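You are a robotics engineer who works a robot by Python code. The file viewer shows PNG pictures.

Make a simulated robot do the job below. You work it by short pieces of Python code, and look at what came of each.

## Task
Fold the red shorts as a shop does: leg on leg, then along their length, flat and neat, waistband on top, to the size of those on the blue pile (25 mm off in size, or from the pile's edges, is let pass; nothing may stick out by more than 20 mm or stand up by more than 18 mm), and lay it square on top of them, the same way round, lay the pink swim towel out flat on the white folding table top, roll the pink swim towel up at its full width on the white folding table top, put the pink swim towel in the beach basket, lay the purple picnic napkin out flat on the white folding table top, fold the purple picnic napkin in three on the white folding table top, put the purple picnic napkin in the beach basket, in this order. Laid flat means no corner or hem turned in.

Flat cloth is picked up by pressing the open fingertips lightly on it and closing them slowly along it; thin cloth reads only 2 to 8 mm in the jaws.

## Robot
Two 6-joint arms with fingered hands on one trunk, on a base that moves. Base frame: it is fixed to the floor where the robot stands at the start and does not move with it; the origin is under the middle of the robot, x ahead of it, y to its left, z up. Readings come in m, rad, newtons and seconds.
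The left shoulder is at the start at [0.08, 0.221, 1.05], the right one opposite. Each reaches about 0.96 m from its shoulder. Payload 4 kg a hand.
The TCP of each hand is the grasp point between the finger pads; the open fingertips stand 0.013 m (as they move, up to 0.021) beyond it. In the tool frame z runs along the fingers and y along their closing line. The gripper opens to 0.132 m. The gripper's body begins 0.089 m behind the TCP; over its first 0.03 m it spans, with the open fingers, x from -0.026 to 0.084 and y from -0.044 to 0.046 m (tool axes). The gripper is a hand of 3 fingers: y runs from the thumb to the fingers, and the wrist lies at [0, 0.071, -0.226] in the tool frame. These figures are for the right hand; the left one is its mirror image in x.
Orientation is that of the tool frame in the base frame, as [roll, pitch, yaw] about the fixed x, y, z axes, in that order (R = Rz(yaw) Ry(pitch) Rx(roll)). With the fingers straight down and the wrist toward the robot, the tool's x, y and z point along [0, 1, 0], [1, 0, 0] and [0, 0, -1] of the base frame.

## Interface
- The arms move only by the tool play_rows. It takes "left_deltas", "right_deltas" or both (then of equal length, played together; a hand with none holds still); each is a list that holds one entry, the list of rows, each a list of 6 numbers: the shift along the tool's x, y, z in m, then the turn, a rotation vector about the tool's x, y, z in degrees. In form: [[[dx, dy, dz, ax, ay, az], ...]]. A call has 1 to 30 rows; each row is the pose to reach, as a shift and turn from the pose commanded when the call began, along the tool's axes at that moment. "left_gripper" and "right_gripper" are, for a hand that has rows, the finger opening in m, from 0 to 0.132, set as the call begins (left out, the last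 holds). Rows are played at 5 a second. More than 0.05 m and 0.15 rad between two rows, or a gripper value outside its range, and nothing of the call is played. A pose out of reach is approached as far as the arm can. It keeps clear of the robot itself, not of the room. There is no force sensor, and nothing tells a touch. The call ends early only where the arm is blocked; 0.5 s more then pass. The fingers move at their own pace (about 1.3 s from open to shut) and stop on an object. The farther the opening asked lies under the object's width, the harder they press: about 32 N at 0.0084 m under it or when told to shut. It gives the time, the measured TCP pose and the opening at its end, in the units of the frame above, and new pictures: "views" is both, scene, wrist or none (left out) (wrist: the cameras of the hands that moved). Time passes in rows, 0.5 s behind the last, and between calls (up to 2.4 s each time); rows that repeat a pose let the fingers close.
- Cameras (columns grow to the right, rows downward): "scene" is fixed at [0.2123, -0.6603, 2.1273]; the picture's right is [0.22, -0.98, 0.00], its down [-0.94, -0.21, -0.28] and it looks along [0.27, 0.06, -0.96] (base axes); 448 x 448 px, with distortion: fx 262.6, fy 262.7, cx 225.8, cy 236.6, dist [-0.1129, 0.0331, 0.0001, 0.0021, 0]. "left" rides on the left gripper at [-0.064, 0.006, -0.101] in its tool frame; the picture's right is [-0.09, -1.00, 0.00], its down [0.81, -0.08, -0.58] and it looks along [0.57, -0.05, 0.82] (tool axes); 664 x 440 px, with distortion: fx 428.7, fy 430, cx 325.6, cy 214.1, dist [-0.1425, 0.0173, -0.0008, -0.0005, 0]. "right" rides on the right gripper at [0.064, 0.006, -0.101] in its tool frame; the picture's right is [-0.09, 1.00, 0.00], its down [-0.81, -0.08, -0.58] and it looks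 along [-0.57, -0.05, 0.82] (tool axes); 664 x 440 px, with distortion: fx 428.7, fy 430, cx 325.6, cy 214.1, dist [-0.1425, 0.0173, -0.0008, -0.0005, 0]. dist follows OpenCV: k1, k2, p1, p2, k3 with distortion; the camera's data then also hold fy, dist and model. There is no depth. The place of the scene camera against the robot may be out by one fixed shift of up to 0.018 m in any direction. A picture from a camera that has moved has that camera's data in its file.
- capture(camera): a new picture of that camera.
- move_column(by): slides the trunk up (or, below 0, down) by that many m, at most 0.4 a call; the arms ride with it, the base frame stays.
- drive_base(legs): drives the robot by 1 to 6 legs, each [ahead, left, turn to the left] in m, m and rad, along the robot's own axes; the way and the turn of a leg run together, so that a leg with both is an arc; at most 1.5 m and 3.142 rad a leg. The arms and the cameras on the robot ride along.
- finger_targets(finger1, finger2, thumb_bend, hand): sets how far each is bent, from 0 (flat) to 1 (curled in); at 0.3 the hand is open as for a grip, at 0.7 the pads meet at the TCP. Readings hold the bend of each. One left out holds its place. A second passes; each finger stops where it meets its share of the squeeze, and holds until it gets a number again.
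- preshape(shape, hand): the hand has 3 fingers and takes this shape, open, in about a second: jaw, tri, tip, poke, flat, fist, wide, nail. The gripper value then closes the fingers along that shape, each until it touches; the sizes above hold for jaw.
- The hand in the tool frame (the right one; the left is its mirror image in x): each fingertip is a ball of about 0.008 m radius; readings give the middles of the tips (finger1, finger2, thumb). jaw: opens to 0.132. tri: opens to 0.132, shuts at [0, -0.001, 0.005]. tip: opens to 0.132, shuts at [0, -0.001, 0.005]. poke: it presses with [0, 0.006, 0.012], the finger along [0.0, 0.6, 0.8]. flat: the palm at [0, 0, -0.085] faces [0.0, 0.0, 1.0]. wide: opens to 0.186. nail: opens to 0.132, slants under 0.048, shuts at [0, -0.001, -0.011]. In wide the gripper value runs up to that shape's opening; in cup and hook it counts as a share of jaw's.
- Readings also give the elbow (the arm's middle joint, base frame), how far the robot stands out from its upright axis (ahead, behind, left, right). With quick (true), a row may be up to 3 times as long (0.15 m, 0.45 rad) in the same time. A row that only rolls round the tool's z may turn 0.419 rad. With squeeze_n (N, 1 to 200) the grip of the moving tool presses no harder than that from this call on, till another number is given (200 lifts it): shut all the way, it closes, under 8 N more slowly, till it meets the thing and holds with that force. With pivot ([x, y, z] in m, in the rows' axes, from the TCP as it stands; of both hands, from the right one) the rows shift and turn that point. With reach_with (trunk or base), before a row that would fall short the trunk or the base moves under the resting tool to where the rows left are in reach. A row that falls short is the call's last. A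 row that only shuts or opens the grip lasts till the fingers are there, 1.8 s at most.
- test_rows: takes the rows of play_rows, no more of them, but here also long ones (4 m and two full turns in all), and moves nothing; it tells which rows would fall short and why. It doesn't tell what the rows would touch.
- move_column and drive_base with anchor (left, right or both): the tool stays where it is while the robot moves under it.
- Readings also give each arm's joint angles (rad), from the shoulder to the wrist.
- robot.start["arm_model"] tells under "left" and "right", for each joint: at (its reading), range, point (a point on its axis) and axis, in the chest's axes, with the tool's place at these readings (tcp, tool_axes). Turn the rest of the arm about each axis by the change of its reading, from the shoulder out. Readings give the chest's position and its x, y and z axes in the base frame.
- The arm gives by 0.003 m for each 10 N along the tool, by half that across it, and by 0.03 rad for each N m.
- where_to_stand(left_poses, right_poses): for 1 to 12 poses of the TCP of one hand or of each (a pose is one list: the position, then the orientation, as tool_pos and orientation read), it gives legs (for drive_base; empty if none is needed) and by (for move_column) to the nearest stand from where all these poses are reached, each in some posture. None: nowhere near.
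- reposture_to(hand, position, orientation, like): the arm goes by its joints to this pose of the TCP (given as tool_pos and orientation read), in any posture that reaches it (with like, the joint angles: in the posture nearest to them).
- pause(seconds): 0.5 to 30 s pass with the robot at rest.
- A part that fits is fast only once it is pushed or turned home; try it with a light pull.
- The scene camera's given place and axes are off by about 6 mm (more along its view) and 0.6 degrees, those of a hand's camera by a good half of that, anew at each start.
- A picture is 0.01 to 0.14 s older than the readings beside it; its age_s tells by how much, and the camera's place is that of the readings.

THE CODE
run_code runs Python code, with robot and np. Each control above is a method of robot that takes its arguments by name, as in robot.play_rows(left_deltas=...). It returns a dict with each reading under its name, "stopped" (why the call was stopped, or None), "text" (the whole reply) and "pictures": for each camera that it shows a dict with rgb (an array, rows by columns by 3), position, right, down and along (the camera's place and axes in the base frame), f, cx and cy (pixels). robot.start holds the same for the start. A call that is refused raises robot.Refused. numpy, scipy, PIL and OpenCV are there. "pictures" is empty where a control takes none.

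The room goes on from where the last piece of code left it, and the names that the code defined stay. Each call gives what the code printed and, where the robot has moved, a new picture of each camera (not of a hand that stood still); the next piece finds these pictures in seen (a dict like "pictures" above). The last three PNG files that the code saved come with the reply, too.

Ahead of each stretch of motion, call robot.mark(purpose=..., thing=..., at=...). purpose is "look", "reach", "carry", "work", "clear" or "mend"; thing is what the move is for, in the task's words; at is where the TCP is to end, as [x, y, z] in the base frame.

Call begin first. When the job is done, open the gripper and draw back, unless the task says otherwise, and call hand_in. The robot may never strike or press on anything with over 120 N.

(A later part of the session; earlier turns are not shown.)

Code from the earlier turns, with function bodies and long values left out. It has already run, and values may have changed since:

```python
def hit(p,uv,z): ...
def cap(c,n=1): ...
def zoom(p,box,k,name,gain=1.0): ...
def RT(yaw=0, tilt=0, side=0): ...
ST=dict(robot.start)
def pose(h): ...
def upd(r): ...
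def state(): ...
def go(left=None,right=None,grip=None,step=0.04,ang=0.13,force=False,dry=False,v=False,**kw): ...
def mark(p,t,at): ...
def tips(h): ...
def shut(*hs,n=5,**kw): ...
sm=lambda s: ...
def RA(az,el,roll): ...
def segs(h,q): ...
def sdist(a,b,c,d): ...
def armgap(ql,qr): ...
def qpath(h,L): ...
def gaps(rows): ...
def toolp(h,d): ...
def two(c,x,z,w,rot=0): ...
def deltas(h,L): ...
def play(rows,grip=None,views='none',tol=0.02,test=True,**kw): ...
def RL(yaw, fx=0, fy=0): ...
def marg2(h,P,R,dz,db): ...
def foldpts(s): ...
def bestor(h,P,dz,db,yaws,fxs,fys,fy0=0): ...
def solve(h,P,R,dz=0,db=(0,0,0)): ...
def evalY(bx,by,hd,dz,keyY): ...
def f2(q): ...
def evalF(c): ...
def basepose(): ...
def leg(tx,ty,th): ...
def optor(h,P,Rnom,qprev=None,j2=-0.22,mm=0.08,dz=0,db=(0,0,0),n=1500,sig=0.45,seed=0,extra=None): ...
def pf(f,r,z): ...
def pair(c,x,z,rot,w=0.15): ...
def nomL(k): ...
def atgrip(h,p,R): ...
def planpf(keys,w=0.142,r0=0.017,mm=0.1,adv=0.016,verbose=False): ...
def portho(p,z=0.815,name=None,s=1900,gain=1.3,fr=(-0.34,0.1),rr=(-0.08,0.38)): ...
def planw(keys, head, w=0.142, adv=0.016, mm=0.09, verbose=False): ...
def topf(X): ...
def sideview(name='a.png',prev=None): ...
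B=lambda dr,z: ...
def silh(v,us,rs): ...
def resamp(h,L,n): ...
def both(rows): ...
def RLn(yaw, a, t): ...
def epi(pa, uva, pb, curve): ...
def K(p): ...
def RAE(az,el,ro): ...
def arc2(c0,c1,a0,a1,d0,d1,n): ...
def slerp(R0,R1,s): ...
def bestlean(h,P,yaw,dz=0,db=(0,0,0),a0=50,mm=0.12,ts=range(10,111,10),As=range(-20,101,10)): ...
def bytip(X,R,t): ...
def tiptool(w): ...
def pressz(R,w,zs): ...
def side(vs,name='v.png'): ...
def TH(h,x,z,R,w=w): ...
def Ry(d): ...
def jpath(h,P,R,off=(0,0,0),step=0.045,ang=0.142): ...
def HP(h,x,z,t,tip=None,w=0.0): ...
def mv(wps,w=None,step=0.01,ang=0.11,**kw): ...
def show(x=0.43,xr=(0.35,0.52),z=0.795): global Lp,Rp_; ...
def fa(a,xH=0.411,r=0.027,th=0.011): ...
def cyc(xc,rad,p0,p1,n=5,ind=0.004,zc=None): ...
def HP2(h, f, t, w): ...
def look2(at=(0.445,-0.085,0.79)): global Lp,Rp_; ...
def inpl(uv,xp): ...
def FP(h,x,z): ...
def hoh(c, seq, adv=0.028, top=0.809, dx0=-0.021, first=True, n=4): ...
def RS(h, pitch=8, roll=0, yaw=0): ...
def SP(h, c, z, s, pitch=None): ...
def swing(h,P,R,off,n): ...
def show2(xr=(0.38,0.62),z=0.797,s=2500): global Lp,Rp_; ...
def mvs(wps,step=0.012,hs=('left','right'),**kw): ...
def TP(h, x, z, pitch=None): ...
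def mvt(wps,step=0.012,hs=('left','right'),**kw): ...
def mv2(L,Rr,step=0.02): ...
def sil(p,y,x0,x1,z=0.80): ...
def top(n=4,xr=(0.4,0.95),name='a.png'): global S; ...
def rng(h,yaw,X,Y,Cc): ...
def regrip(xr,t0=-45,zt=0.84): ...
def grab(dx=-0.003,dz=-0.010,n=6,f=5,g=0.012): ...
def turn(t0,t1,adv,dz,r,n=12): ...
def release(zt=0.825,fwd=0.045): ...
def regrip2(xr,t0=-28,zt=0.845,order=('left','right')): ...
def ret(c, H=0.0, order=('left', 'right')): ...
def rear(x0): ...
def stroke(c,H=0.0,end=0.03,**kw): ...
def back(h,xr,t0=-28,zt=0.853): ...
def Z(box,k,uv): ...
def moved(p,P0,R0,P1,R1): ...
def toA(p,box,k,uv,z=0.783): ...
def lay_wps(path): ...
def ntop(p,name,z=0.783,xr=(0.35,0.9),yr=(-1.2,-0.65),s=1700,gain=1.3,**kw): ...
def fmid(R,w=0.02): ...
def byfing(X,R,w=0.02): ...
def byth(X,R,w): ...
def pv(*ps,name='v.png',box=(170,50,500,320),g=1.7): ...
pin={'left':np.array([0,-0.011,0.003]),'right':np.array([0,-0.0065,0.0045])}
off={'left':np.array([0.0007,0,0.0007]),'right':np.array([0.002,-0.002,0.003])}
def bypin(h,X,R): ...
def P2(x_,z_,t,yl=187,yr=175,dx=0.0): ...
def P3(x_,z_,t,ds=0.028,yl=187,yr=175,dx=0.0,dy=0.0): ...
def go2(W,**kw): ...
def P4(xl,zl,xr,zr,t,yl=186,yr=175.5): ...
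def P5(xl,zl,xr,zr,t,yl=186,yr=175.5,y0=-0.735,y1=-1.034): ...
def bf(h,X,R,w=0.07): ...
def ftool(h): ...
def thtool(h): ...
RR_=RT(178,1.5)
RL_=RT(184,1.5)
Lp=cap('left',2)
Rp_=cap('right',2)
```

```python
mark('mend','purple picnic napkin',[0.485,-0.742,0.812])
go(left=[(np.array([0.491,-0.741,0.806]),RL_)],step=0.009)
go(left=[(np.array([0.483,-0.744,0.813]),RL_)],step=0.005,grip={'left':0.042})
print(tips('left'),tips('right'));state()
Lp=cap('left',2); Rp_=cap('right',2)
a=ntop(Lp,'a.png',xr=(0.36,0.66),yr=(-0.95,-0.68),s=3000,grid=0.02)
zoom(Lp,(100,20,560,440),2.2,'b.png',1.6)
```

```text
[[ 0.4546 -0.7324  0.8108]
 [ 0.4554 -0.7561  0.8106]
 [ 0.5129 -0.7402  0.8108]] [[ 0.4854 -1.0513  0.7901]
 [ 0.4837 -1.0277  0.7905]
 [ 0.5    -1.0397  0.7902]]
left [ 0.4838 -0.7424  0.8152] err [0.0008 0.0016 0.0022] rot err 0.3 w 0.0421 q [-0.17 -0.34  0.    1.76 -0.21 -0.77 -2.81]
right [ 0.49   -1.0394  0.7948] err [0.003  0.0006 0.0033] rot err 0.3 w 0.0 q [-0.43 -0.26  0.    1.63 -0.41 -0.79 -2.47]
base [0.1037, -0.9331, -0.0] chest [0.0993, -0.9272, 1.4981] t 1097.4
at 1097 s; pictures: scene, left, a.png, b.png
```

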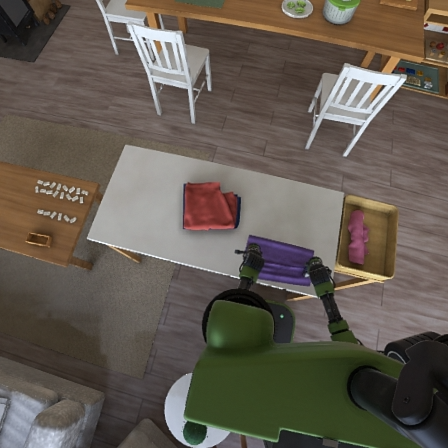

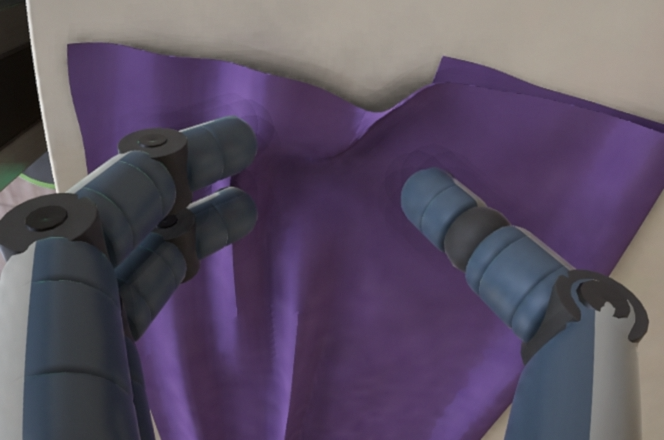

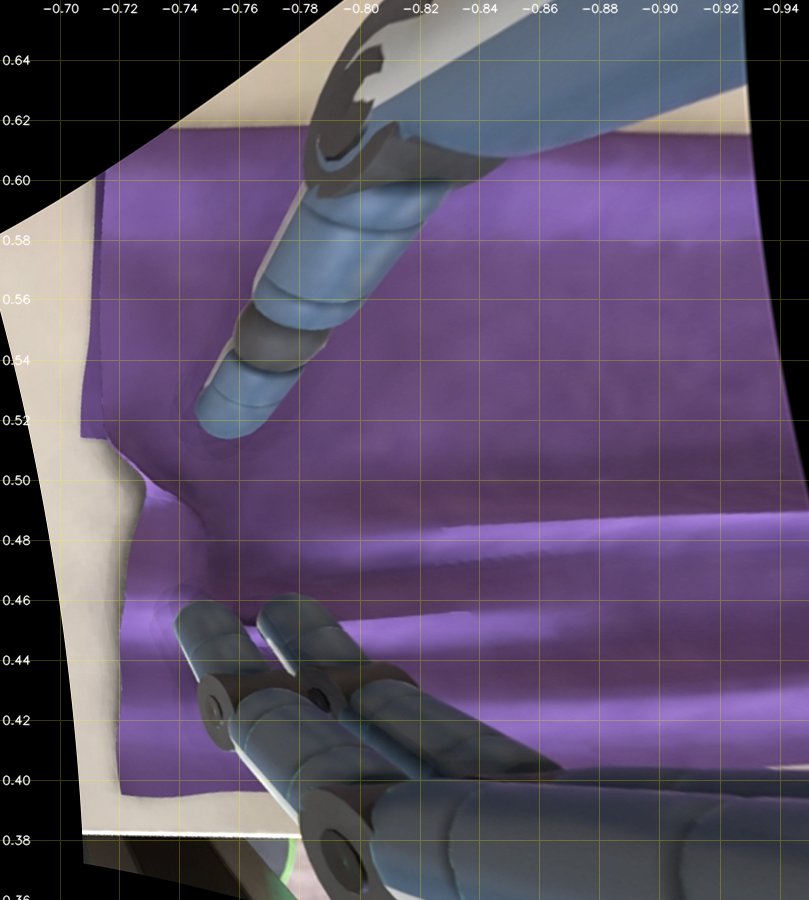

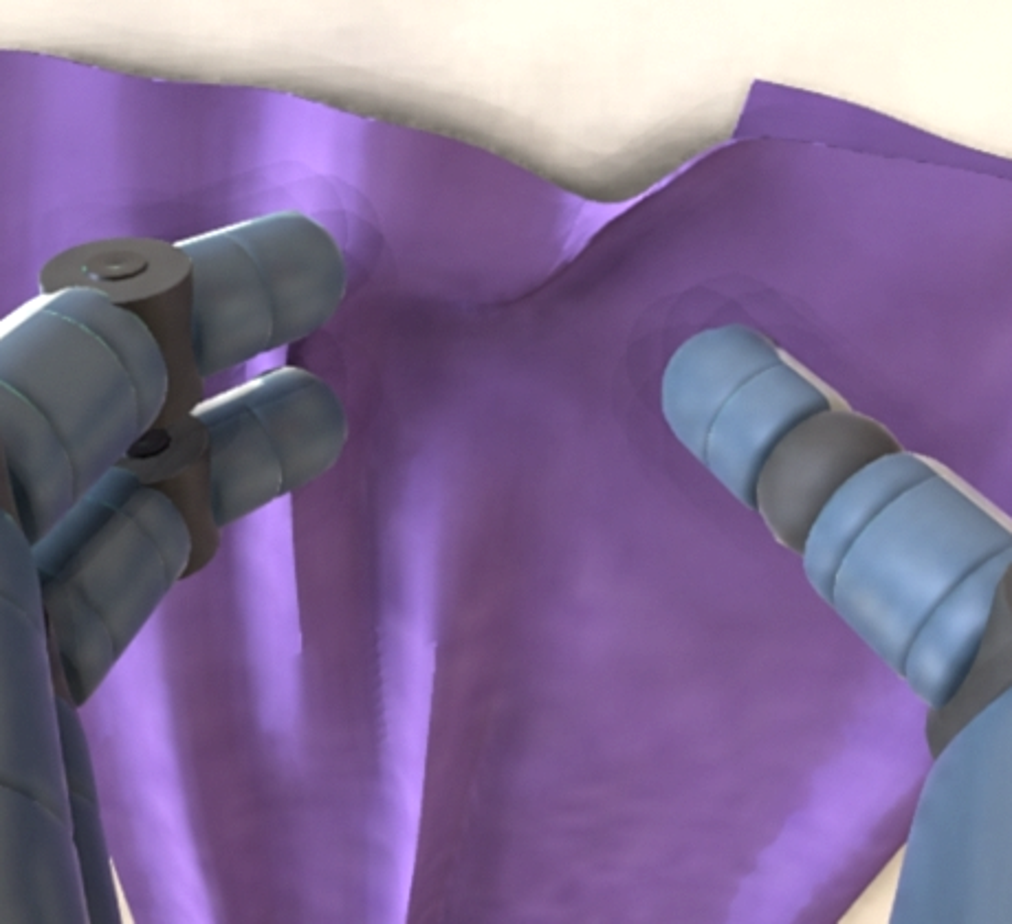

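```python
RL_=RT(184,0.3)
go(left=[(np.array([0.4862,-0.742,0.803]),RL_)],step=0.004,grip={'left':0.030})
go(left=[(np.array([0.4862,-0.742,0.7895]),RL_)],step=0.007)
print(tips('left'));state()
Lp=cap('left',2)
zoom(Lp,(100,20,560,440),2.2,'b.png',1.6)
```

```text
[[ 0.4648 -0.7304  0.7899]
 [ 0.4657 -0.7531  0.7892]
 [ 0.5107 -0.7394  0.7925]]
left [ 0.4879 -0.7403  0.7947] err [0.0017 0.0017 0.0052] rot err 0.4 w 0.0301 q [-0.16 -0.33  0.    1.68 -0.24 -0.68 -2.79]
right [ 0.4897 -1.0394  0.7948] err [0.0027 0.0006 0.0033] rot err 0.3 w 0.0 q [-0.43 -0.26  0.    1.63 -0.41 -0.79 -2.47]
base [0.1037, -0.9331, 0.001] chest [0.0986, -0.9274, 1.4983] t 1099.5
at 1100 s; pictures: scene, left, b.png
```

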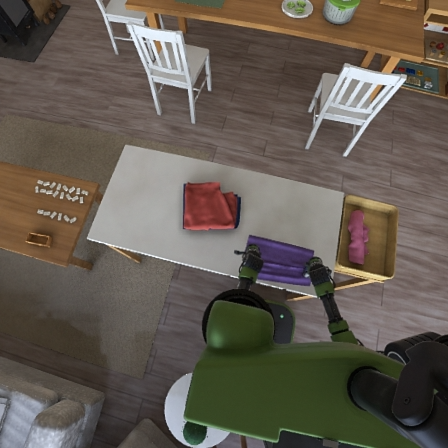

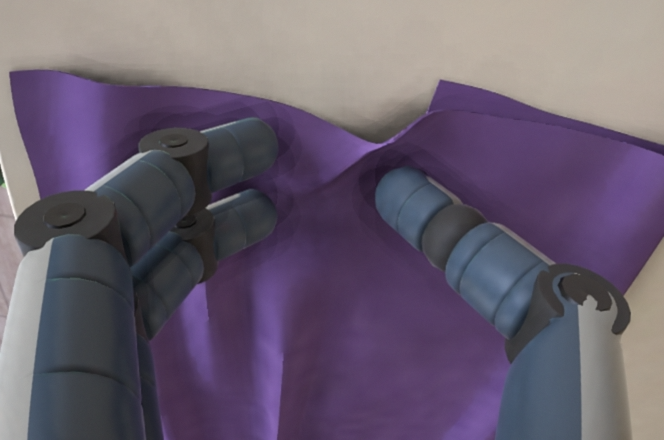

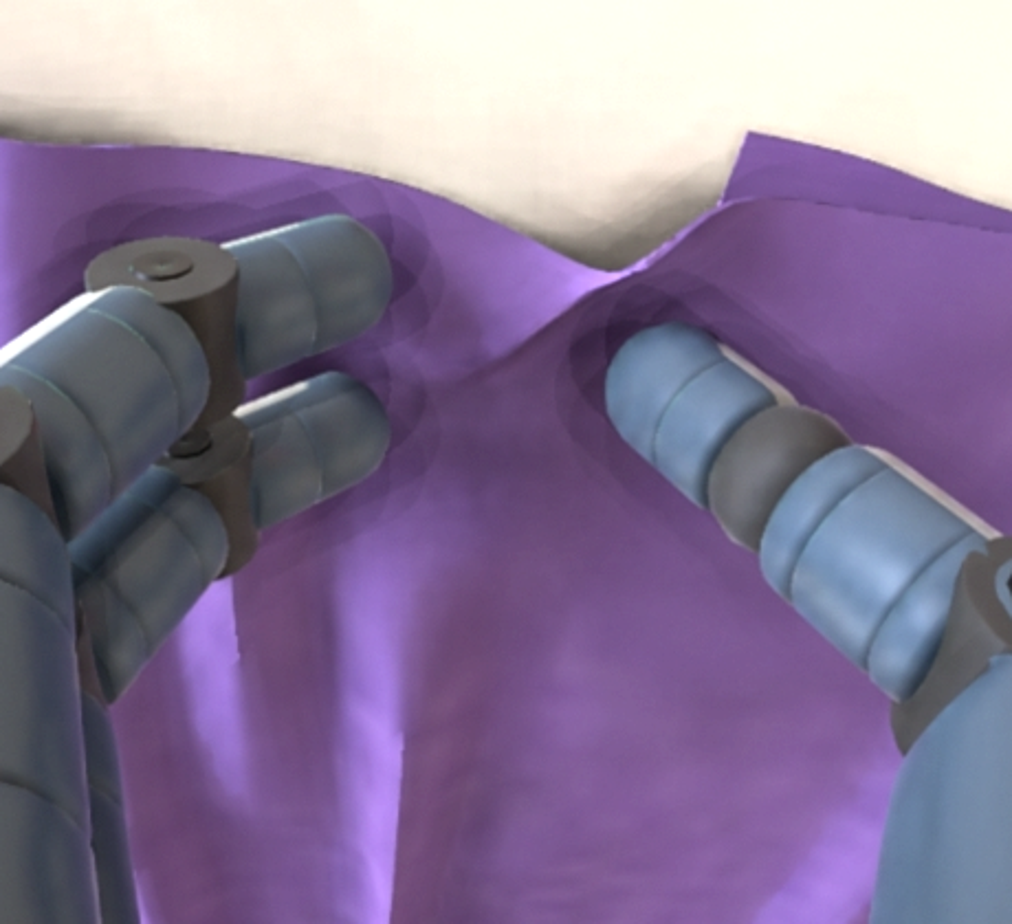

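```python
shut('left',n=5,squeeze_n=14)
print(tips('left'));state()
Lp=cap('left',1)
zoom(Lp,(100,20,560,440),2.2,'b.png',1.6)
```

```text
left w 0.0017 [[-0.0121, 0.008, 0.0056], [0.0114, 0.0072, 0.0058], [-0.0003, -0.0118, 0.0037]]
[[ 0.4784 -0.7284  0.7892]
 [ 0.4808 -0.7518  0.789 ]
 [ 0.499  -0.7389  0.7911]]
left [ 0.4872 -0.74    0.7948] err [0.001  0.002  0.0053] rot err 0.4 w 0.0017 q [-0.16 -0.33  0.    1.68 -0.24 -0.69 -2.79]
right [ 0.4897 -1.0395  0.7948] err [0.0027 0.0005 0.0033] rot err 0.3 w 0.0 q [-0.43 -0.26  0.    1.63 -0.41 -0.79 -2.47]
base [0.1037, -0.9331, -0.0] chest [0.0986, -0.9277, 1.4982] t 1101.2
at 1101 s; pictures: scene, left, b.png
```

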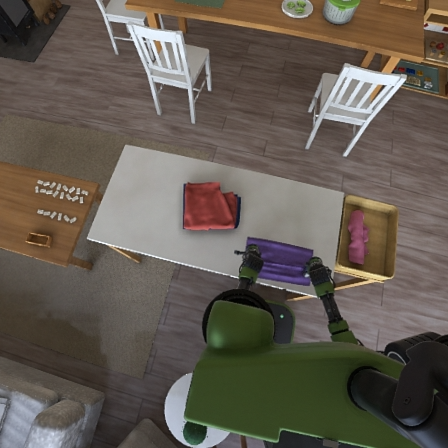

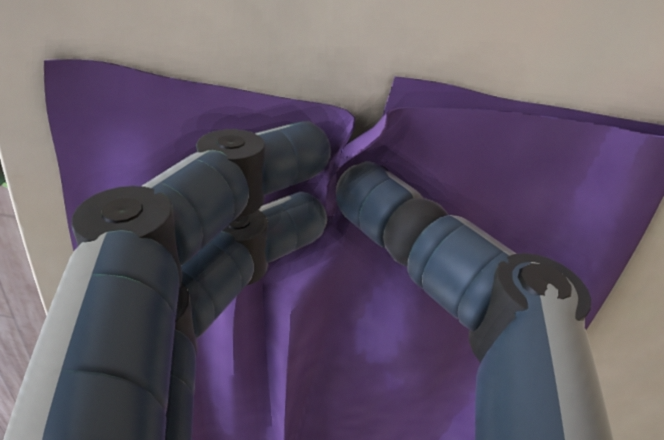

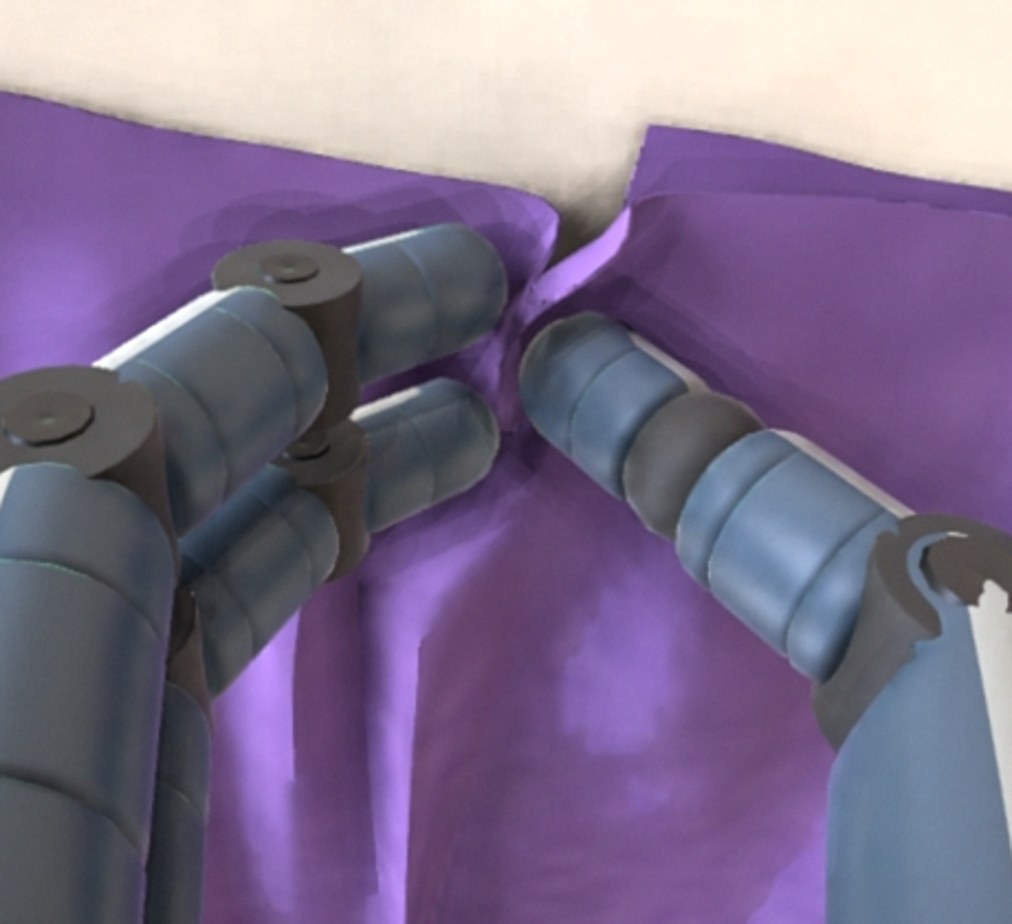

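```python
upd(robot.pause(seconds=0.5))
print(ST['left_fingertips'],ST['right_fingertips'])
mark('work','purple picnic napkin',[0.60,-0.74,0.90])
go(left=[(np.array([0.488,-0.742,0.800]),RL_),(np.array([0.495,-0.742,0.818]),RT(185,0.3))],right=[(np.array([0.488,-1.040,0.802]),RR_),(np.array([0.493,-1.040,0.820]),RT(177.5,1.0))],step=0.008)
print(ST['left_fingertips'],ST['right_fingertips']);print(tips('left'),tips('right'));state()
Lp=cap('left',1); Rp_=cap('right',1)
pv(Lp,Rp_)
a=ntop(Lp,'a.png',xr=(0.33,0.70),yr=(-1.12,-0.65),s=2000,grid=0.02)
b=ntop(Rp_,'b.png',xr=(0.33,0.70),yr=(-1.12,-0.65),s=2000,grid=0.02)
```

```text
[[-0.0117, 0.0043, 0.0049], [0.0118, 0.0026, 0.005], [0.0002, -0.0131, 0.0035]] [[0.0121, 0.0041, 0.0048], [-0.0115, 0.0066, 0.0044], [0.0, -0.0101, 0.0044]]
[[-0.0121, 0.0039, 0.0046], [0.012, -0.0006, 0.0021], [-0.0004, -0.0068, 0.0025]] [[0.012, 0.0048, 0.0056], [-0.0118, 0.0046, 0.0059], [0.0, -0.0101, 0.0044]]
[[ 0.4914 -0.7286  0.8154]
 [ 0.4979 -0.7522  0.8179]
 [ 0.503  -0.7393  0.8175]] [[ 0.4898 -1.0503  0.814 ]
 [ 0.491  -1.0265  0.8136]
 [ 0.5052 -1.0389  0.815 ]]
left [ 0.4963 -0.7403  0.82  ] err [0.0013 0.0017 0.002 ] rot err 0.3 w 0.0 q [-0.16 -0.33  0.    1.76 -0.22 -0.76 -2.79]
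right [ 0.4952 -1.0385  0.8195] err [ 0.0022  0.0015 -0.0005] rot err 0.2 w 0.0 q [-0.43 -0.27  0.    1.72 -0.39 -0.86 -2.5 ]
base [0.1037, -0.9331, -0.0] chest [0.1003, -0.9269, 1.4991] t 1103.4
at 1104 s; pictures: scene, right, left, v.png, a.png, b.png
```

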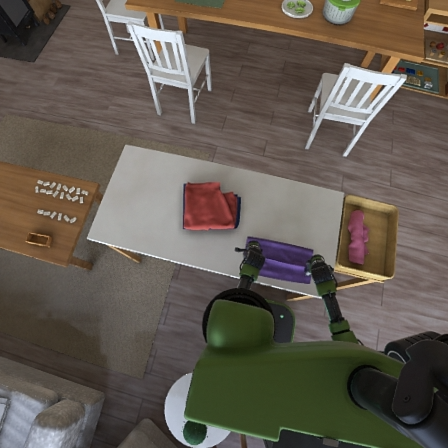

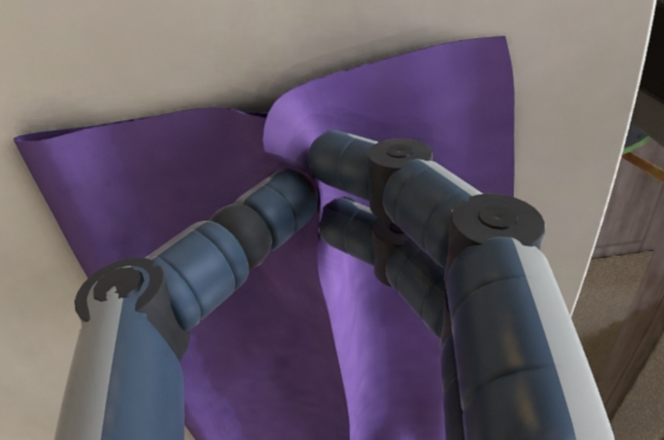

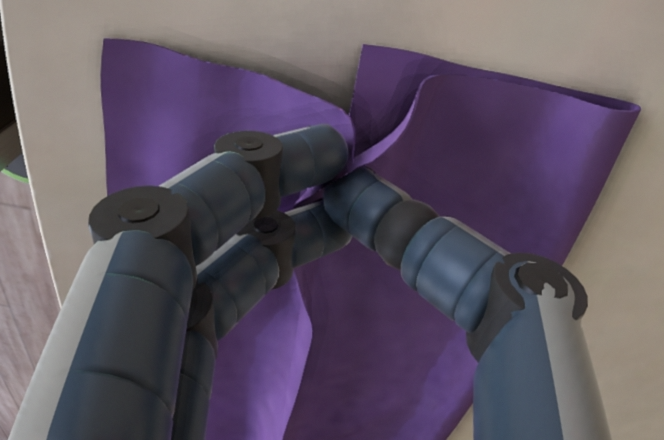

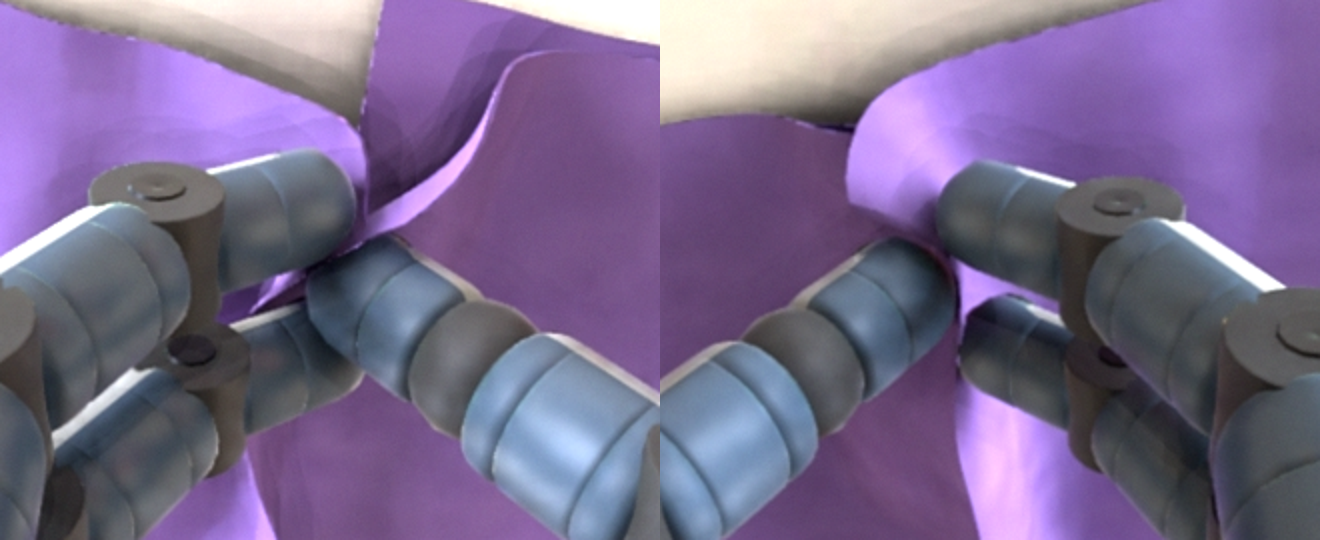

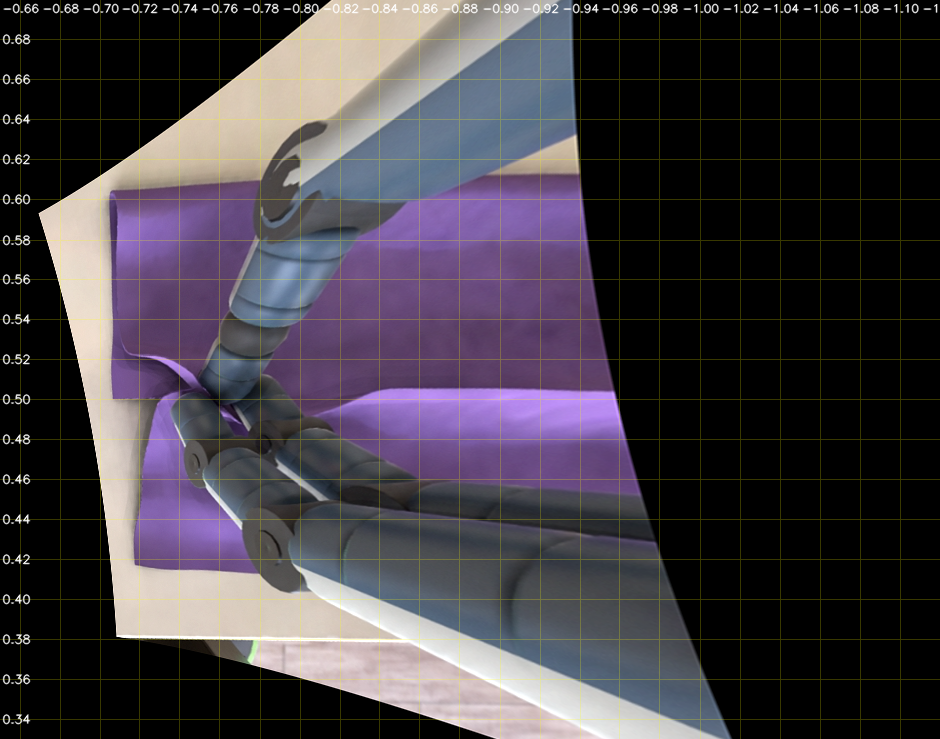

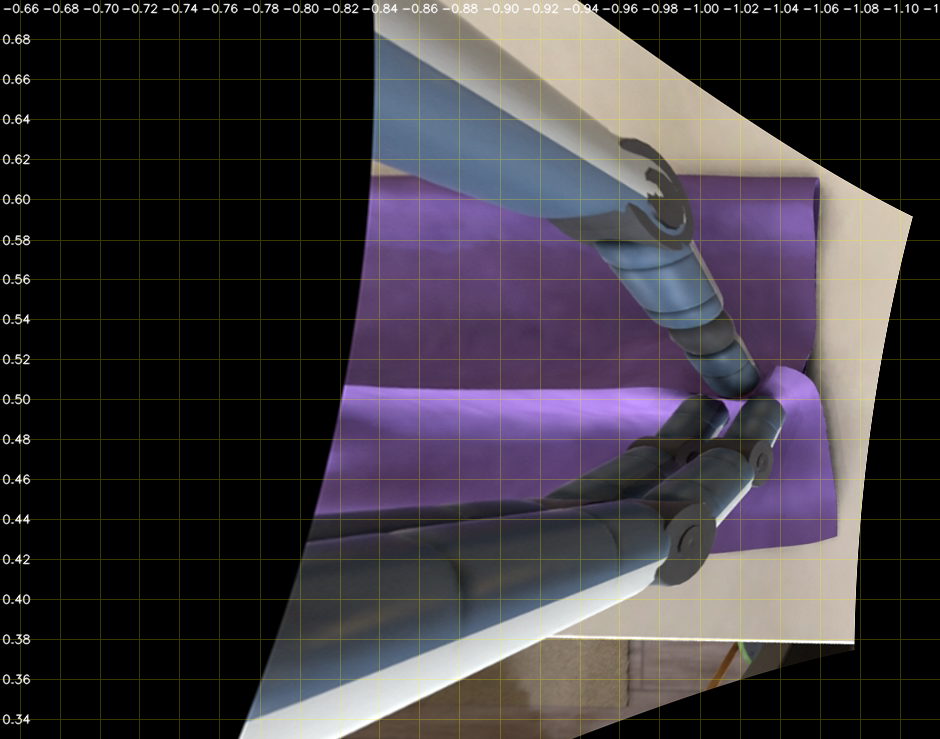

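```python
pin['left']=np.array([-0.006,-0.0015,0.0035]);pin['right']=np.array([0,-0.0027,0.005])
off['left']=np.array([0.0013,0.0017,0.002]);off['right']=np.array([0.002,0.001,0.0])
for h in ('left','right'):
    P_,R_=pose(h);print(h,P_+R_@pin[h])
W=[P5(x_,z_,x_+0.004,z_,0,yl=186,yr=176.5,y0=-0.7355,y1=-1.037) for x_,z_ in ((0.511,0.838),(0.535,0.865),(0.568,0.886),(0.606,0.897))]
print(go2(W,dry=True,step=0.012))
go2(W,step=0.012)
print(ST['left_fingertips'],ST['right_fingertips']);state()
Lp=cap('left',1); Rp_=cap('right',1)
```

```text
left [ 0.4973 -0.7342  0.8165]
right [ 0.4978 -1.0386  0.8145]
chk left n 15 margin 0.13 elbowz 1.12 jump 0.03 qend [-0.13 -0.06  0.    1.76 -0.17 -1.02 -2.88]  []
chk right n 15 margin 0.29 elbowz 1.12 jump 0.03 qend [-0.31 -0.02  0.    1.73 -0.27 -1.05 -2.71]  []
True
[[-0.0121, 0.0039, 0.0046], [0.012, -0.0006, 0.0021], [-0.0004, -0.0068, 0.0025]] [[0.012, 0.0048, 0.0056], [-0.0118, 0.0046, 0.0059], [0.0, -0.0101, 0.0044]]
left [ 0.6048 -0.7422  0.8996] err [0.001  0.0011 0.0011] rot err 0.5 w 0.0 q [-0.12 -0.07  0.    1.76 -0.17 -1.02 -2.88]
right [ 0.6067 -1.0379  0.9014] err [ 0.0014 -0.0001 -0.0006] rot err 0.3 w 0.0 q [-0.31 -0.02  0.    1.72 -0.27 -1.05 -2.71]
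base [0.1037, -0.9331, -0.0] chest [0.1017, -0.9261, 1.4989] t 1108.5
at 1109 s; pictures: scene, right, left
```

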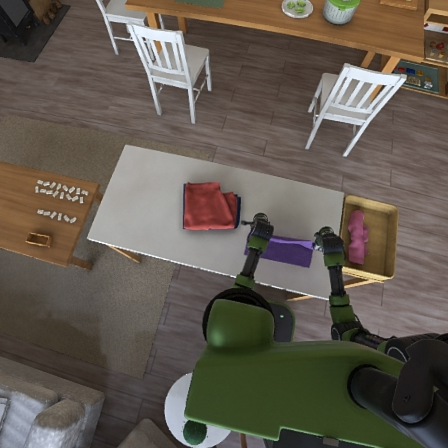

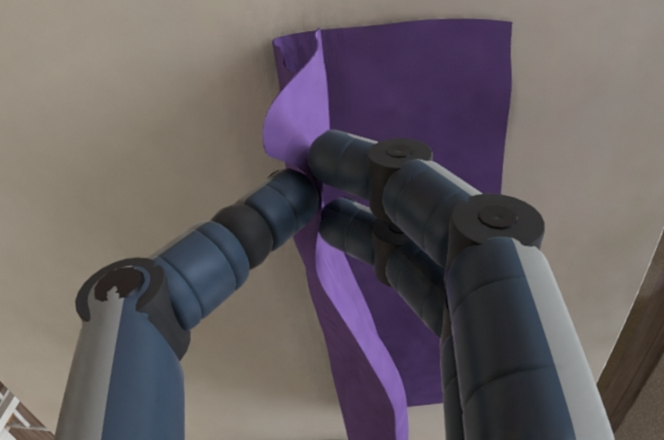

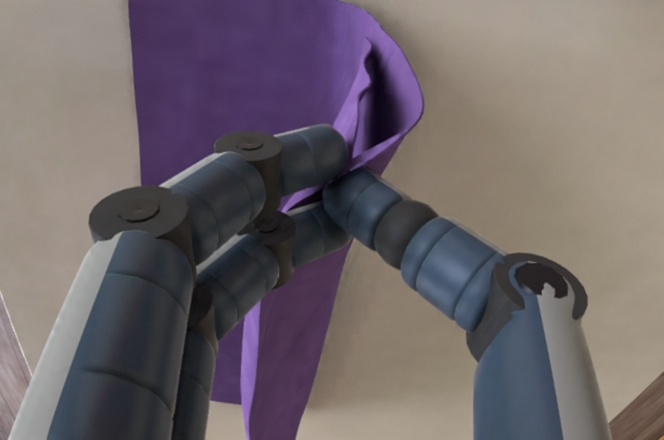

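```python
Lp=cap('left',2); Rp_=cap('right',2)
a=ntop(Lp,'a.png',xr=(0.42,0.72),yr=(-1.12,-0.65),s=2400,grid=0.02)
b=ntop(Rp_,'b.png',xr=(0.42,0.72),yr=(-1.12,-0.65),s=2400,grid=0.02)
S=cap('scene',4)
zoom(S,(225,200,355,300),9,'c.png',1.4)
print(hit(Lp,[(368,40)],0.80),hit(Rp_,[(319,30)],0.80))
print(hit(Lp,[(368,40)],0.79),hit(Rp_,[(319,30)],0.79))
```

```text
[[ 0.6193 -0.7206  0.8   ]] [[ 0.6074 -1.0615  0.8   ]]
[[ 0.6207 -0.7225  0.79  ]] [[ 0.6079 -1.0595  0.79  ]]
at 1109 s; pictures: a.png, b.png, c.png
```

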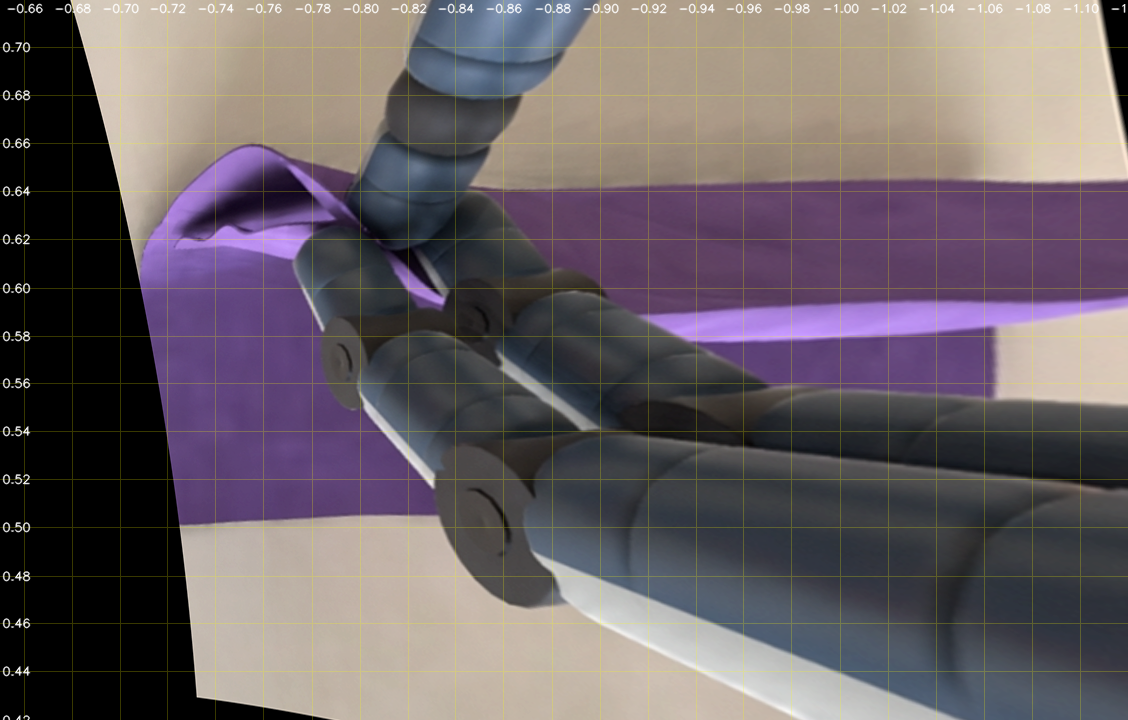

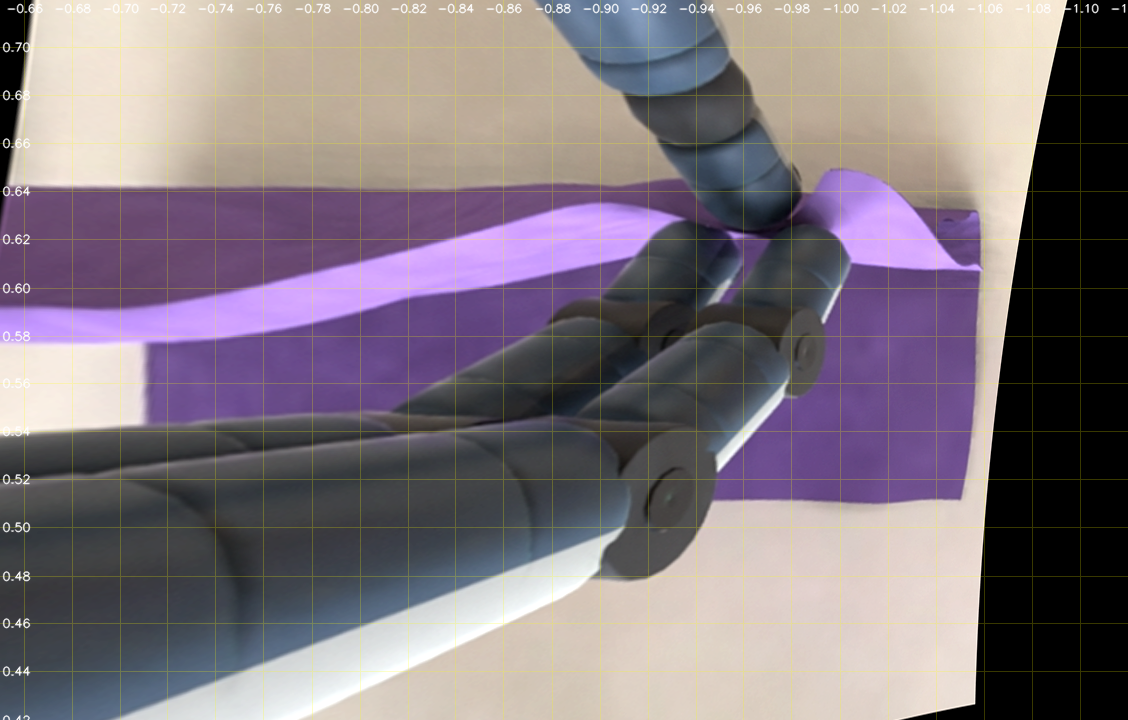

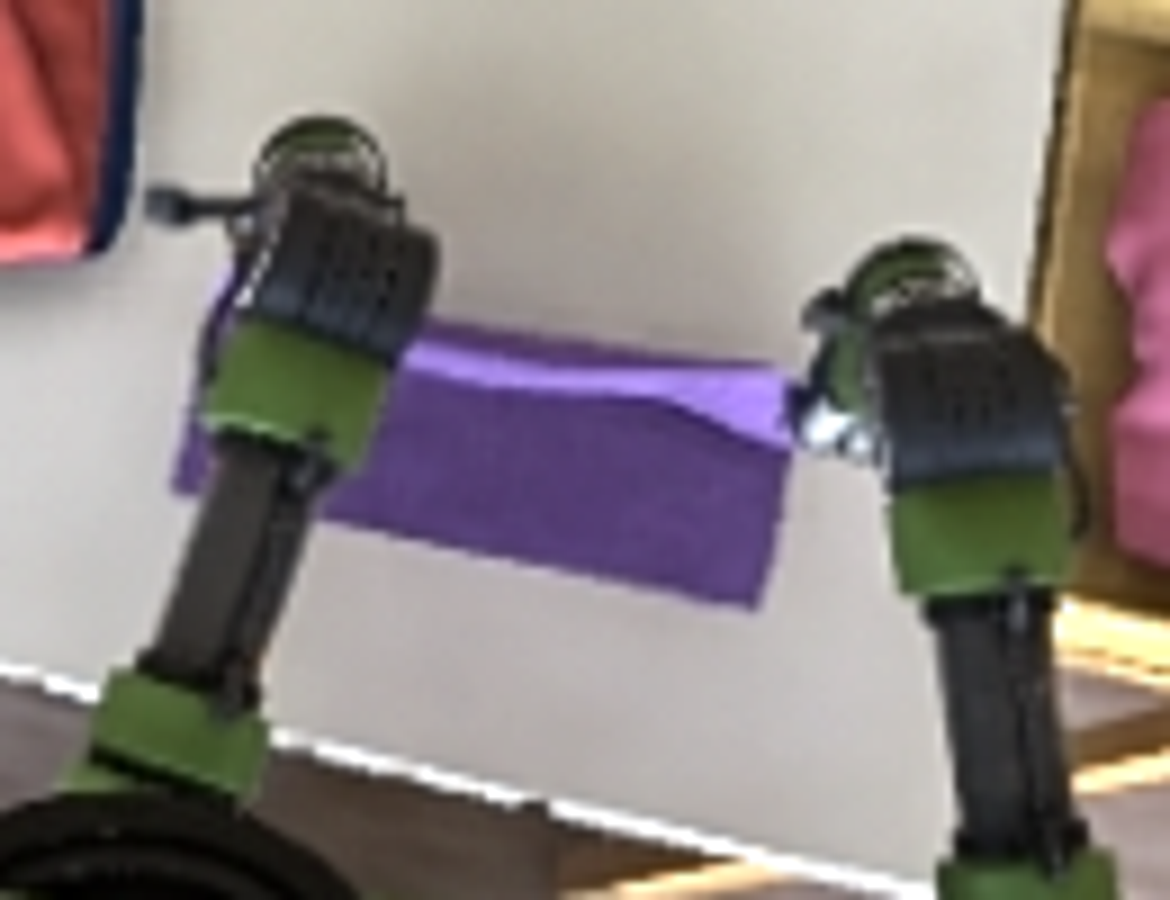

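```python
mark('work','purple picnic napkin',[0.51,-0.74,0.80])
W=[P5(x_,z_,x_+0.006,z_,t_,yl=186,yr=176.5,y0=-0.7350,y1=-1.0375) for x_,z_,t_ in ((0.596,0.886,-3),(0.575,0.872,-8),(0.553,0.853,-14))]
W2=[P5(x_,z_,x_+0.008,z_,t_,yl=185,yr=177,y0=-0.7345,y1=-1.038) for x_,z_,t_ in ((0.531,0.828,-20),(0.514,0.803,-26))]
print(go2(W+W2,dry=True,step=0.012))
go2(W,step=0.010)
print(ST['left_fingertips'],ST['right_fingertips']);state()
Lp=cap('left',1); Rp_=cap('right',1)
```

```text
chk left n 14 margin 0.14 elbowz 1.12 jump 0.25 qend [-0.29 -0.44  0.    1.63 -1.4  -0.35 -1.59]  []
chk right n 14 margin 0.31 elbowz 1.12 jump 0.15 qend [-0.59 -0.37  0.    1.59 -1.34 -0.6  -1.55]  []
True
[[-0.0121, 0.0039, 0.0046], [0.012, -0.0006, 0.0021], [-0.0004, -0.0068, 0.0025]] [[0.012, 0.0048, 0.0056], [-0.0118, 0.0046, 0.0059], [0.0, -0.0101, 0.0044]]
left [ 0.5503 -0.7411  0.8546] err [0.0003 0.0018 0.0006] rot err 0.2 w 0.0 q [-0.19 -0.32  0.    1.79 -0.44 -0.59 -2.6 ]
right [ 0.5541 -1.0371  0.8579] err [0.0009 0.0012 0.0007] rot err 0.3 w 0.0 q [-0.44 -0.26  0.    1.74 -0.63 -0.71 -2.32]
base [0.1037, -0.9331, -0.0] chest [0.1013, -0.9282, 1.4976] t 1111.3
at 1111 s; pictures: scene, right, left
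```

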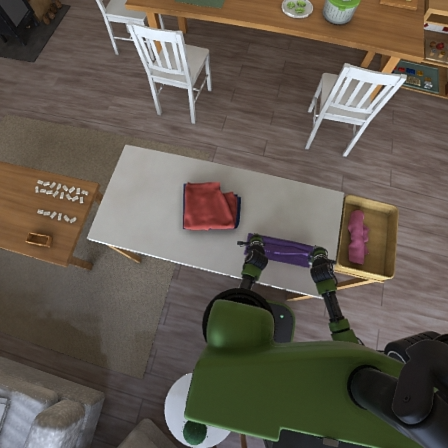

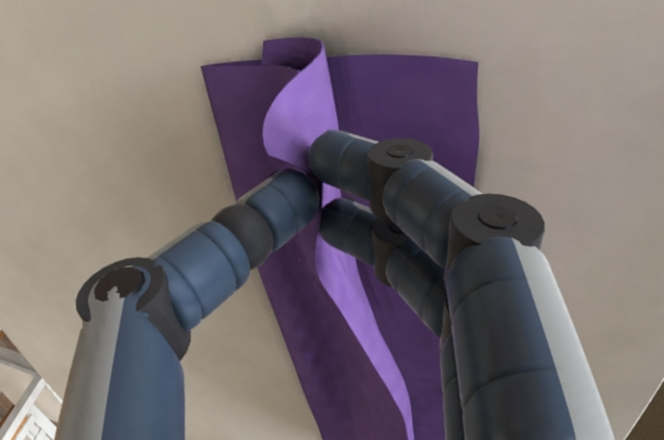

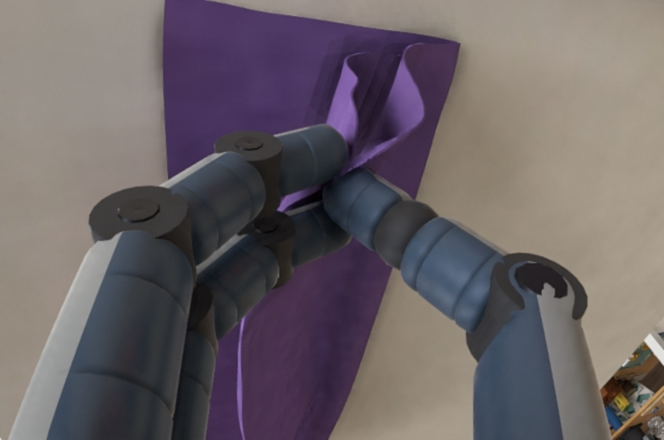

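```python
Lp=cap('left',2); Rp_=cap('right',2)
a=ntop(Lp,'a.png',xr=(0.45,0.68),yr=(-1.12,-0.65),s=2600,grid=0.02,z=0.785)
b=ntop(Rp_,'b.png',xr=(0.45,0.68),yr=(-1.12,-0.65),s=2600,grid=0.02,z=0.785)
pv(Lp,Rp_,box=(150,0,500,260))
```

```text
at 1111 s; pictures: a.png, b.png, v.png
```

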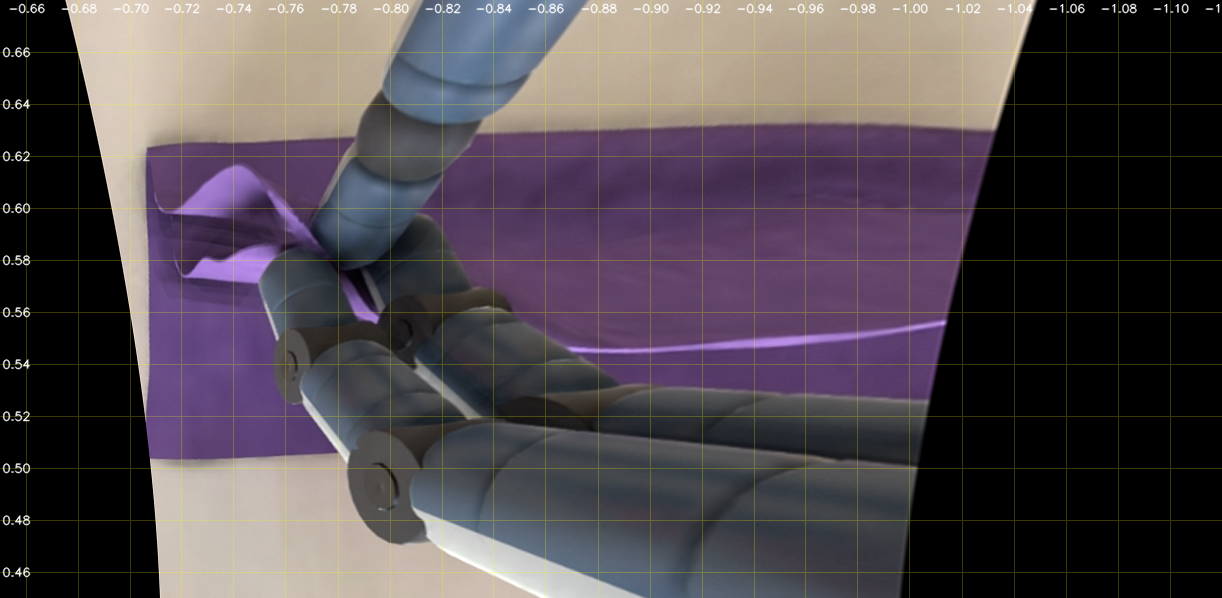

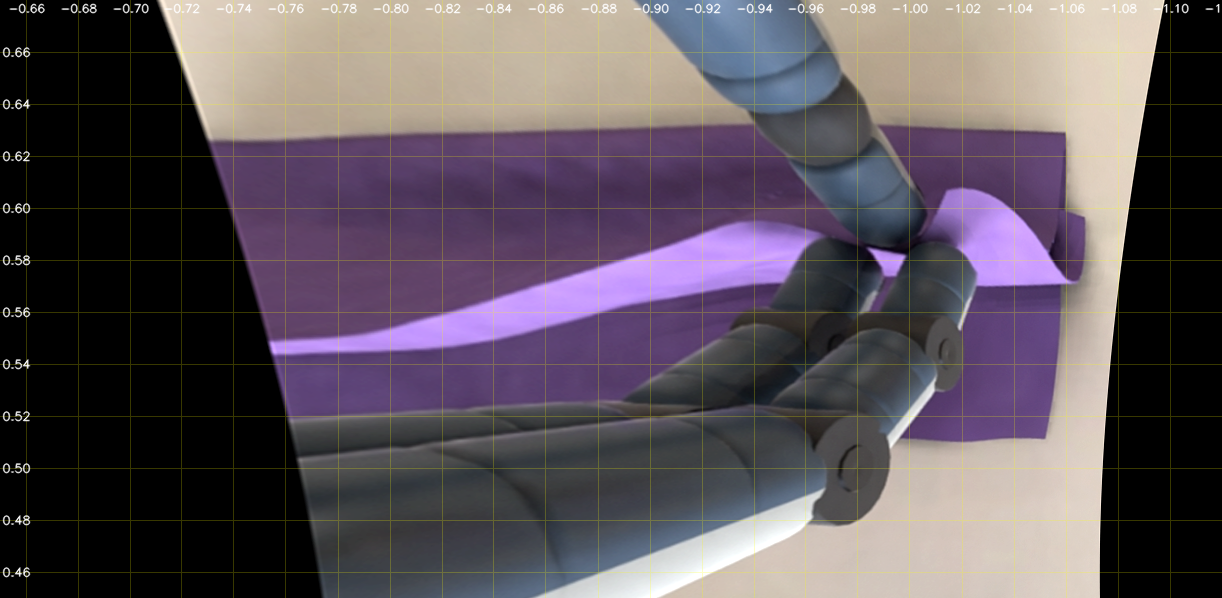

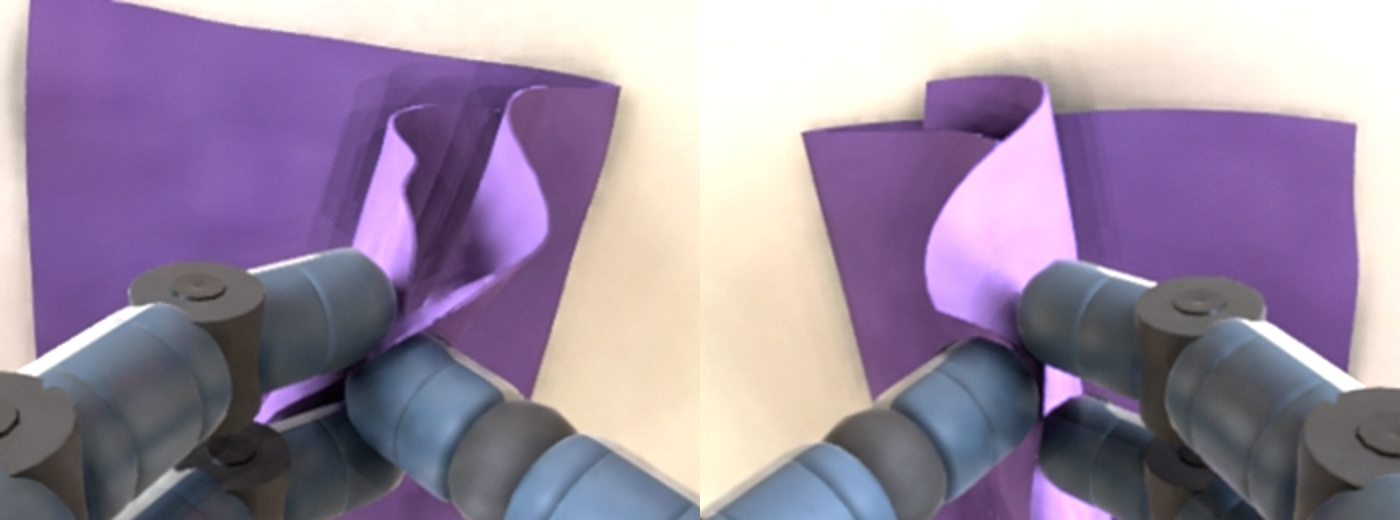

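```python
mark('mend','purple picnic napkin',[0.61,-0.74,0.895])
W=[P5(x_,z_,x_+d_,z_+0.002,t_,yl=186,yr=176.5,y0=-0.7345,y1=-1.038) for x_,z_,t_,d_ in ((0.575,0.876,-11,0.008),(0.604,0.893,-8,0.012))]
go2(W,step=0.014)
print(ST['left_fingertips'],ST['right_fingertips']);state()
Lp=cap('left',2); Rp_=cap('right',2)
a=ntop(Lp,'a.png',xr=(0.48,0.70),yr=(-1.12,-0.65),s=2600,grid=0.02,z=0.79)
b=ntop(Rp_,'b.png',xr=(0.48,0.70),yr=(-1.12,-0.65),s=2600,grid=0.02,z=0.79)
```

```text
[[-0.0121, 0.0039, 0.0046], [0.012, -0.0006, 0.0021], [-0.0004, -0.0068, 0.0025]] [[0.012, 0.0048, 0.0056], [-0.0118, 0.0046, 0.0059], [0.0, -0.0101, 0.0044]]
left [ 0.6025 -0.7412  0.8965] err [0.0011 0.0012 0.0022] rot err 0.5 w 0.0 q [-0.14 -0.16  0.    1.8  -0.25 -0.83 -2.81]
right [ 0.6134 -1.039   0.8987] err [ 0.0028 -0.0002 -0.0009] rot err 0.1 w 0.0 q [-0.34 -0.09  0.    1.74 -0.38 -0.9  -2.62]
base [0.1037, -0.9331, -0.0] chest [0.1018, -0.9281, 1.4976] t 1113.2
at 1114 s; pictures: scene, right, left, a.png, b.png
```

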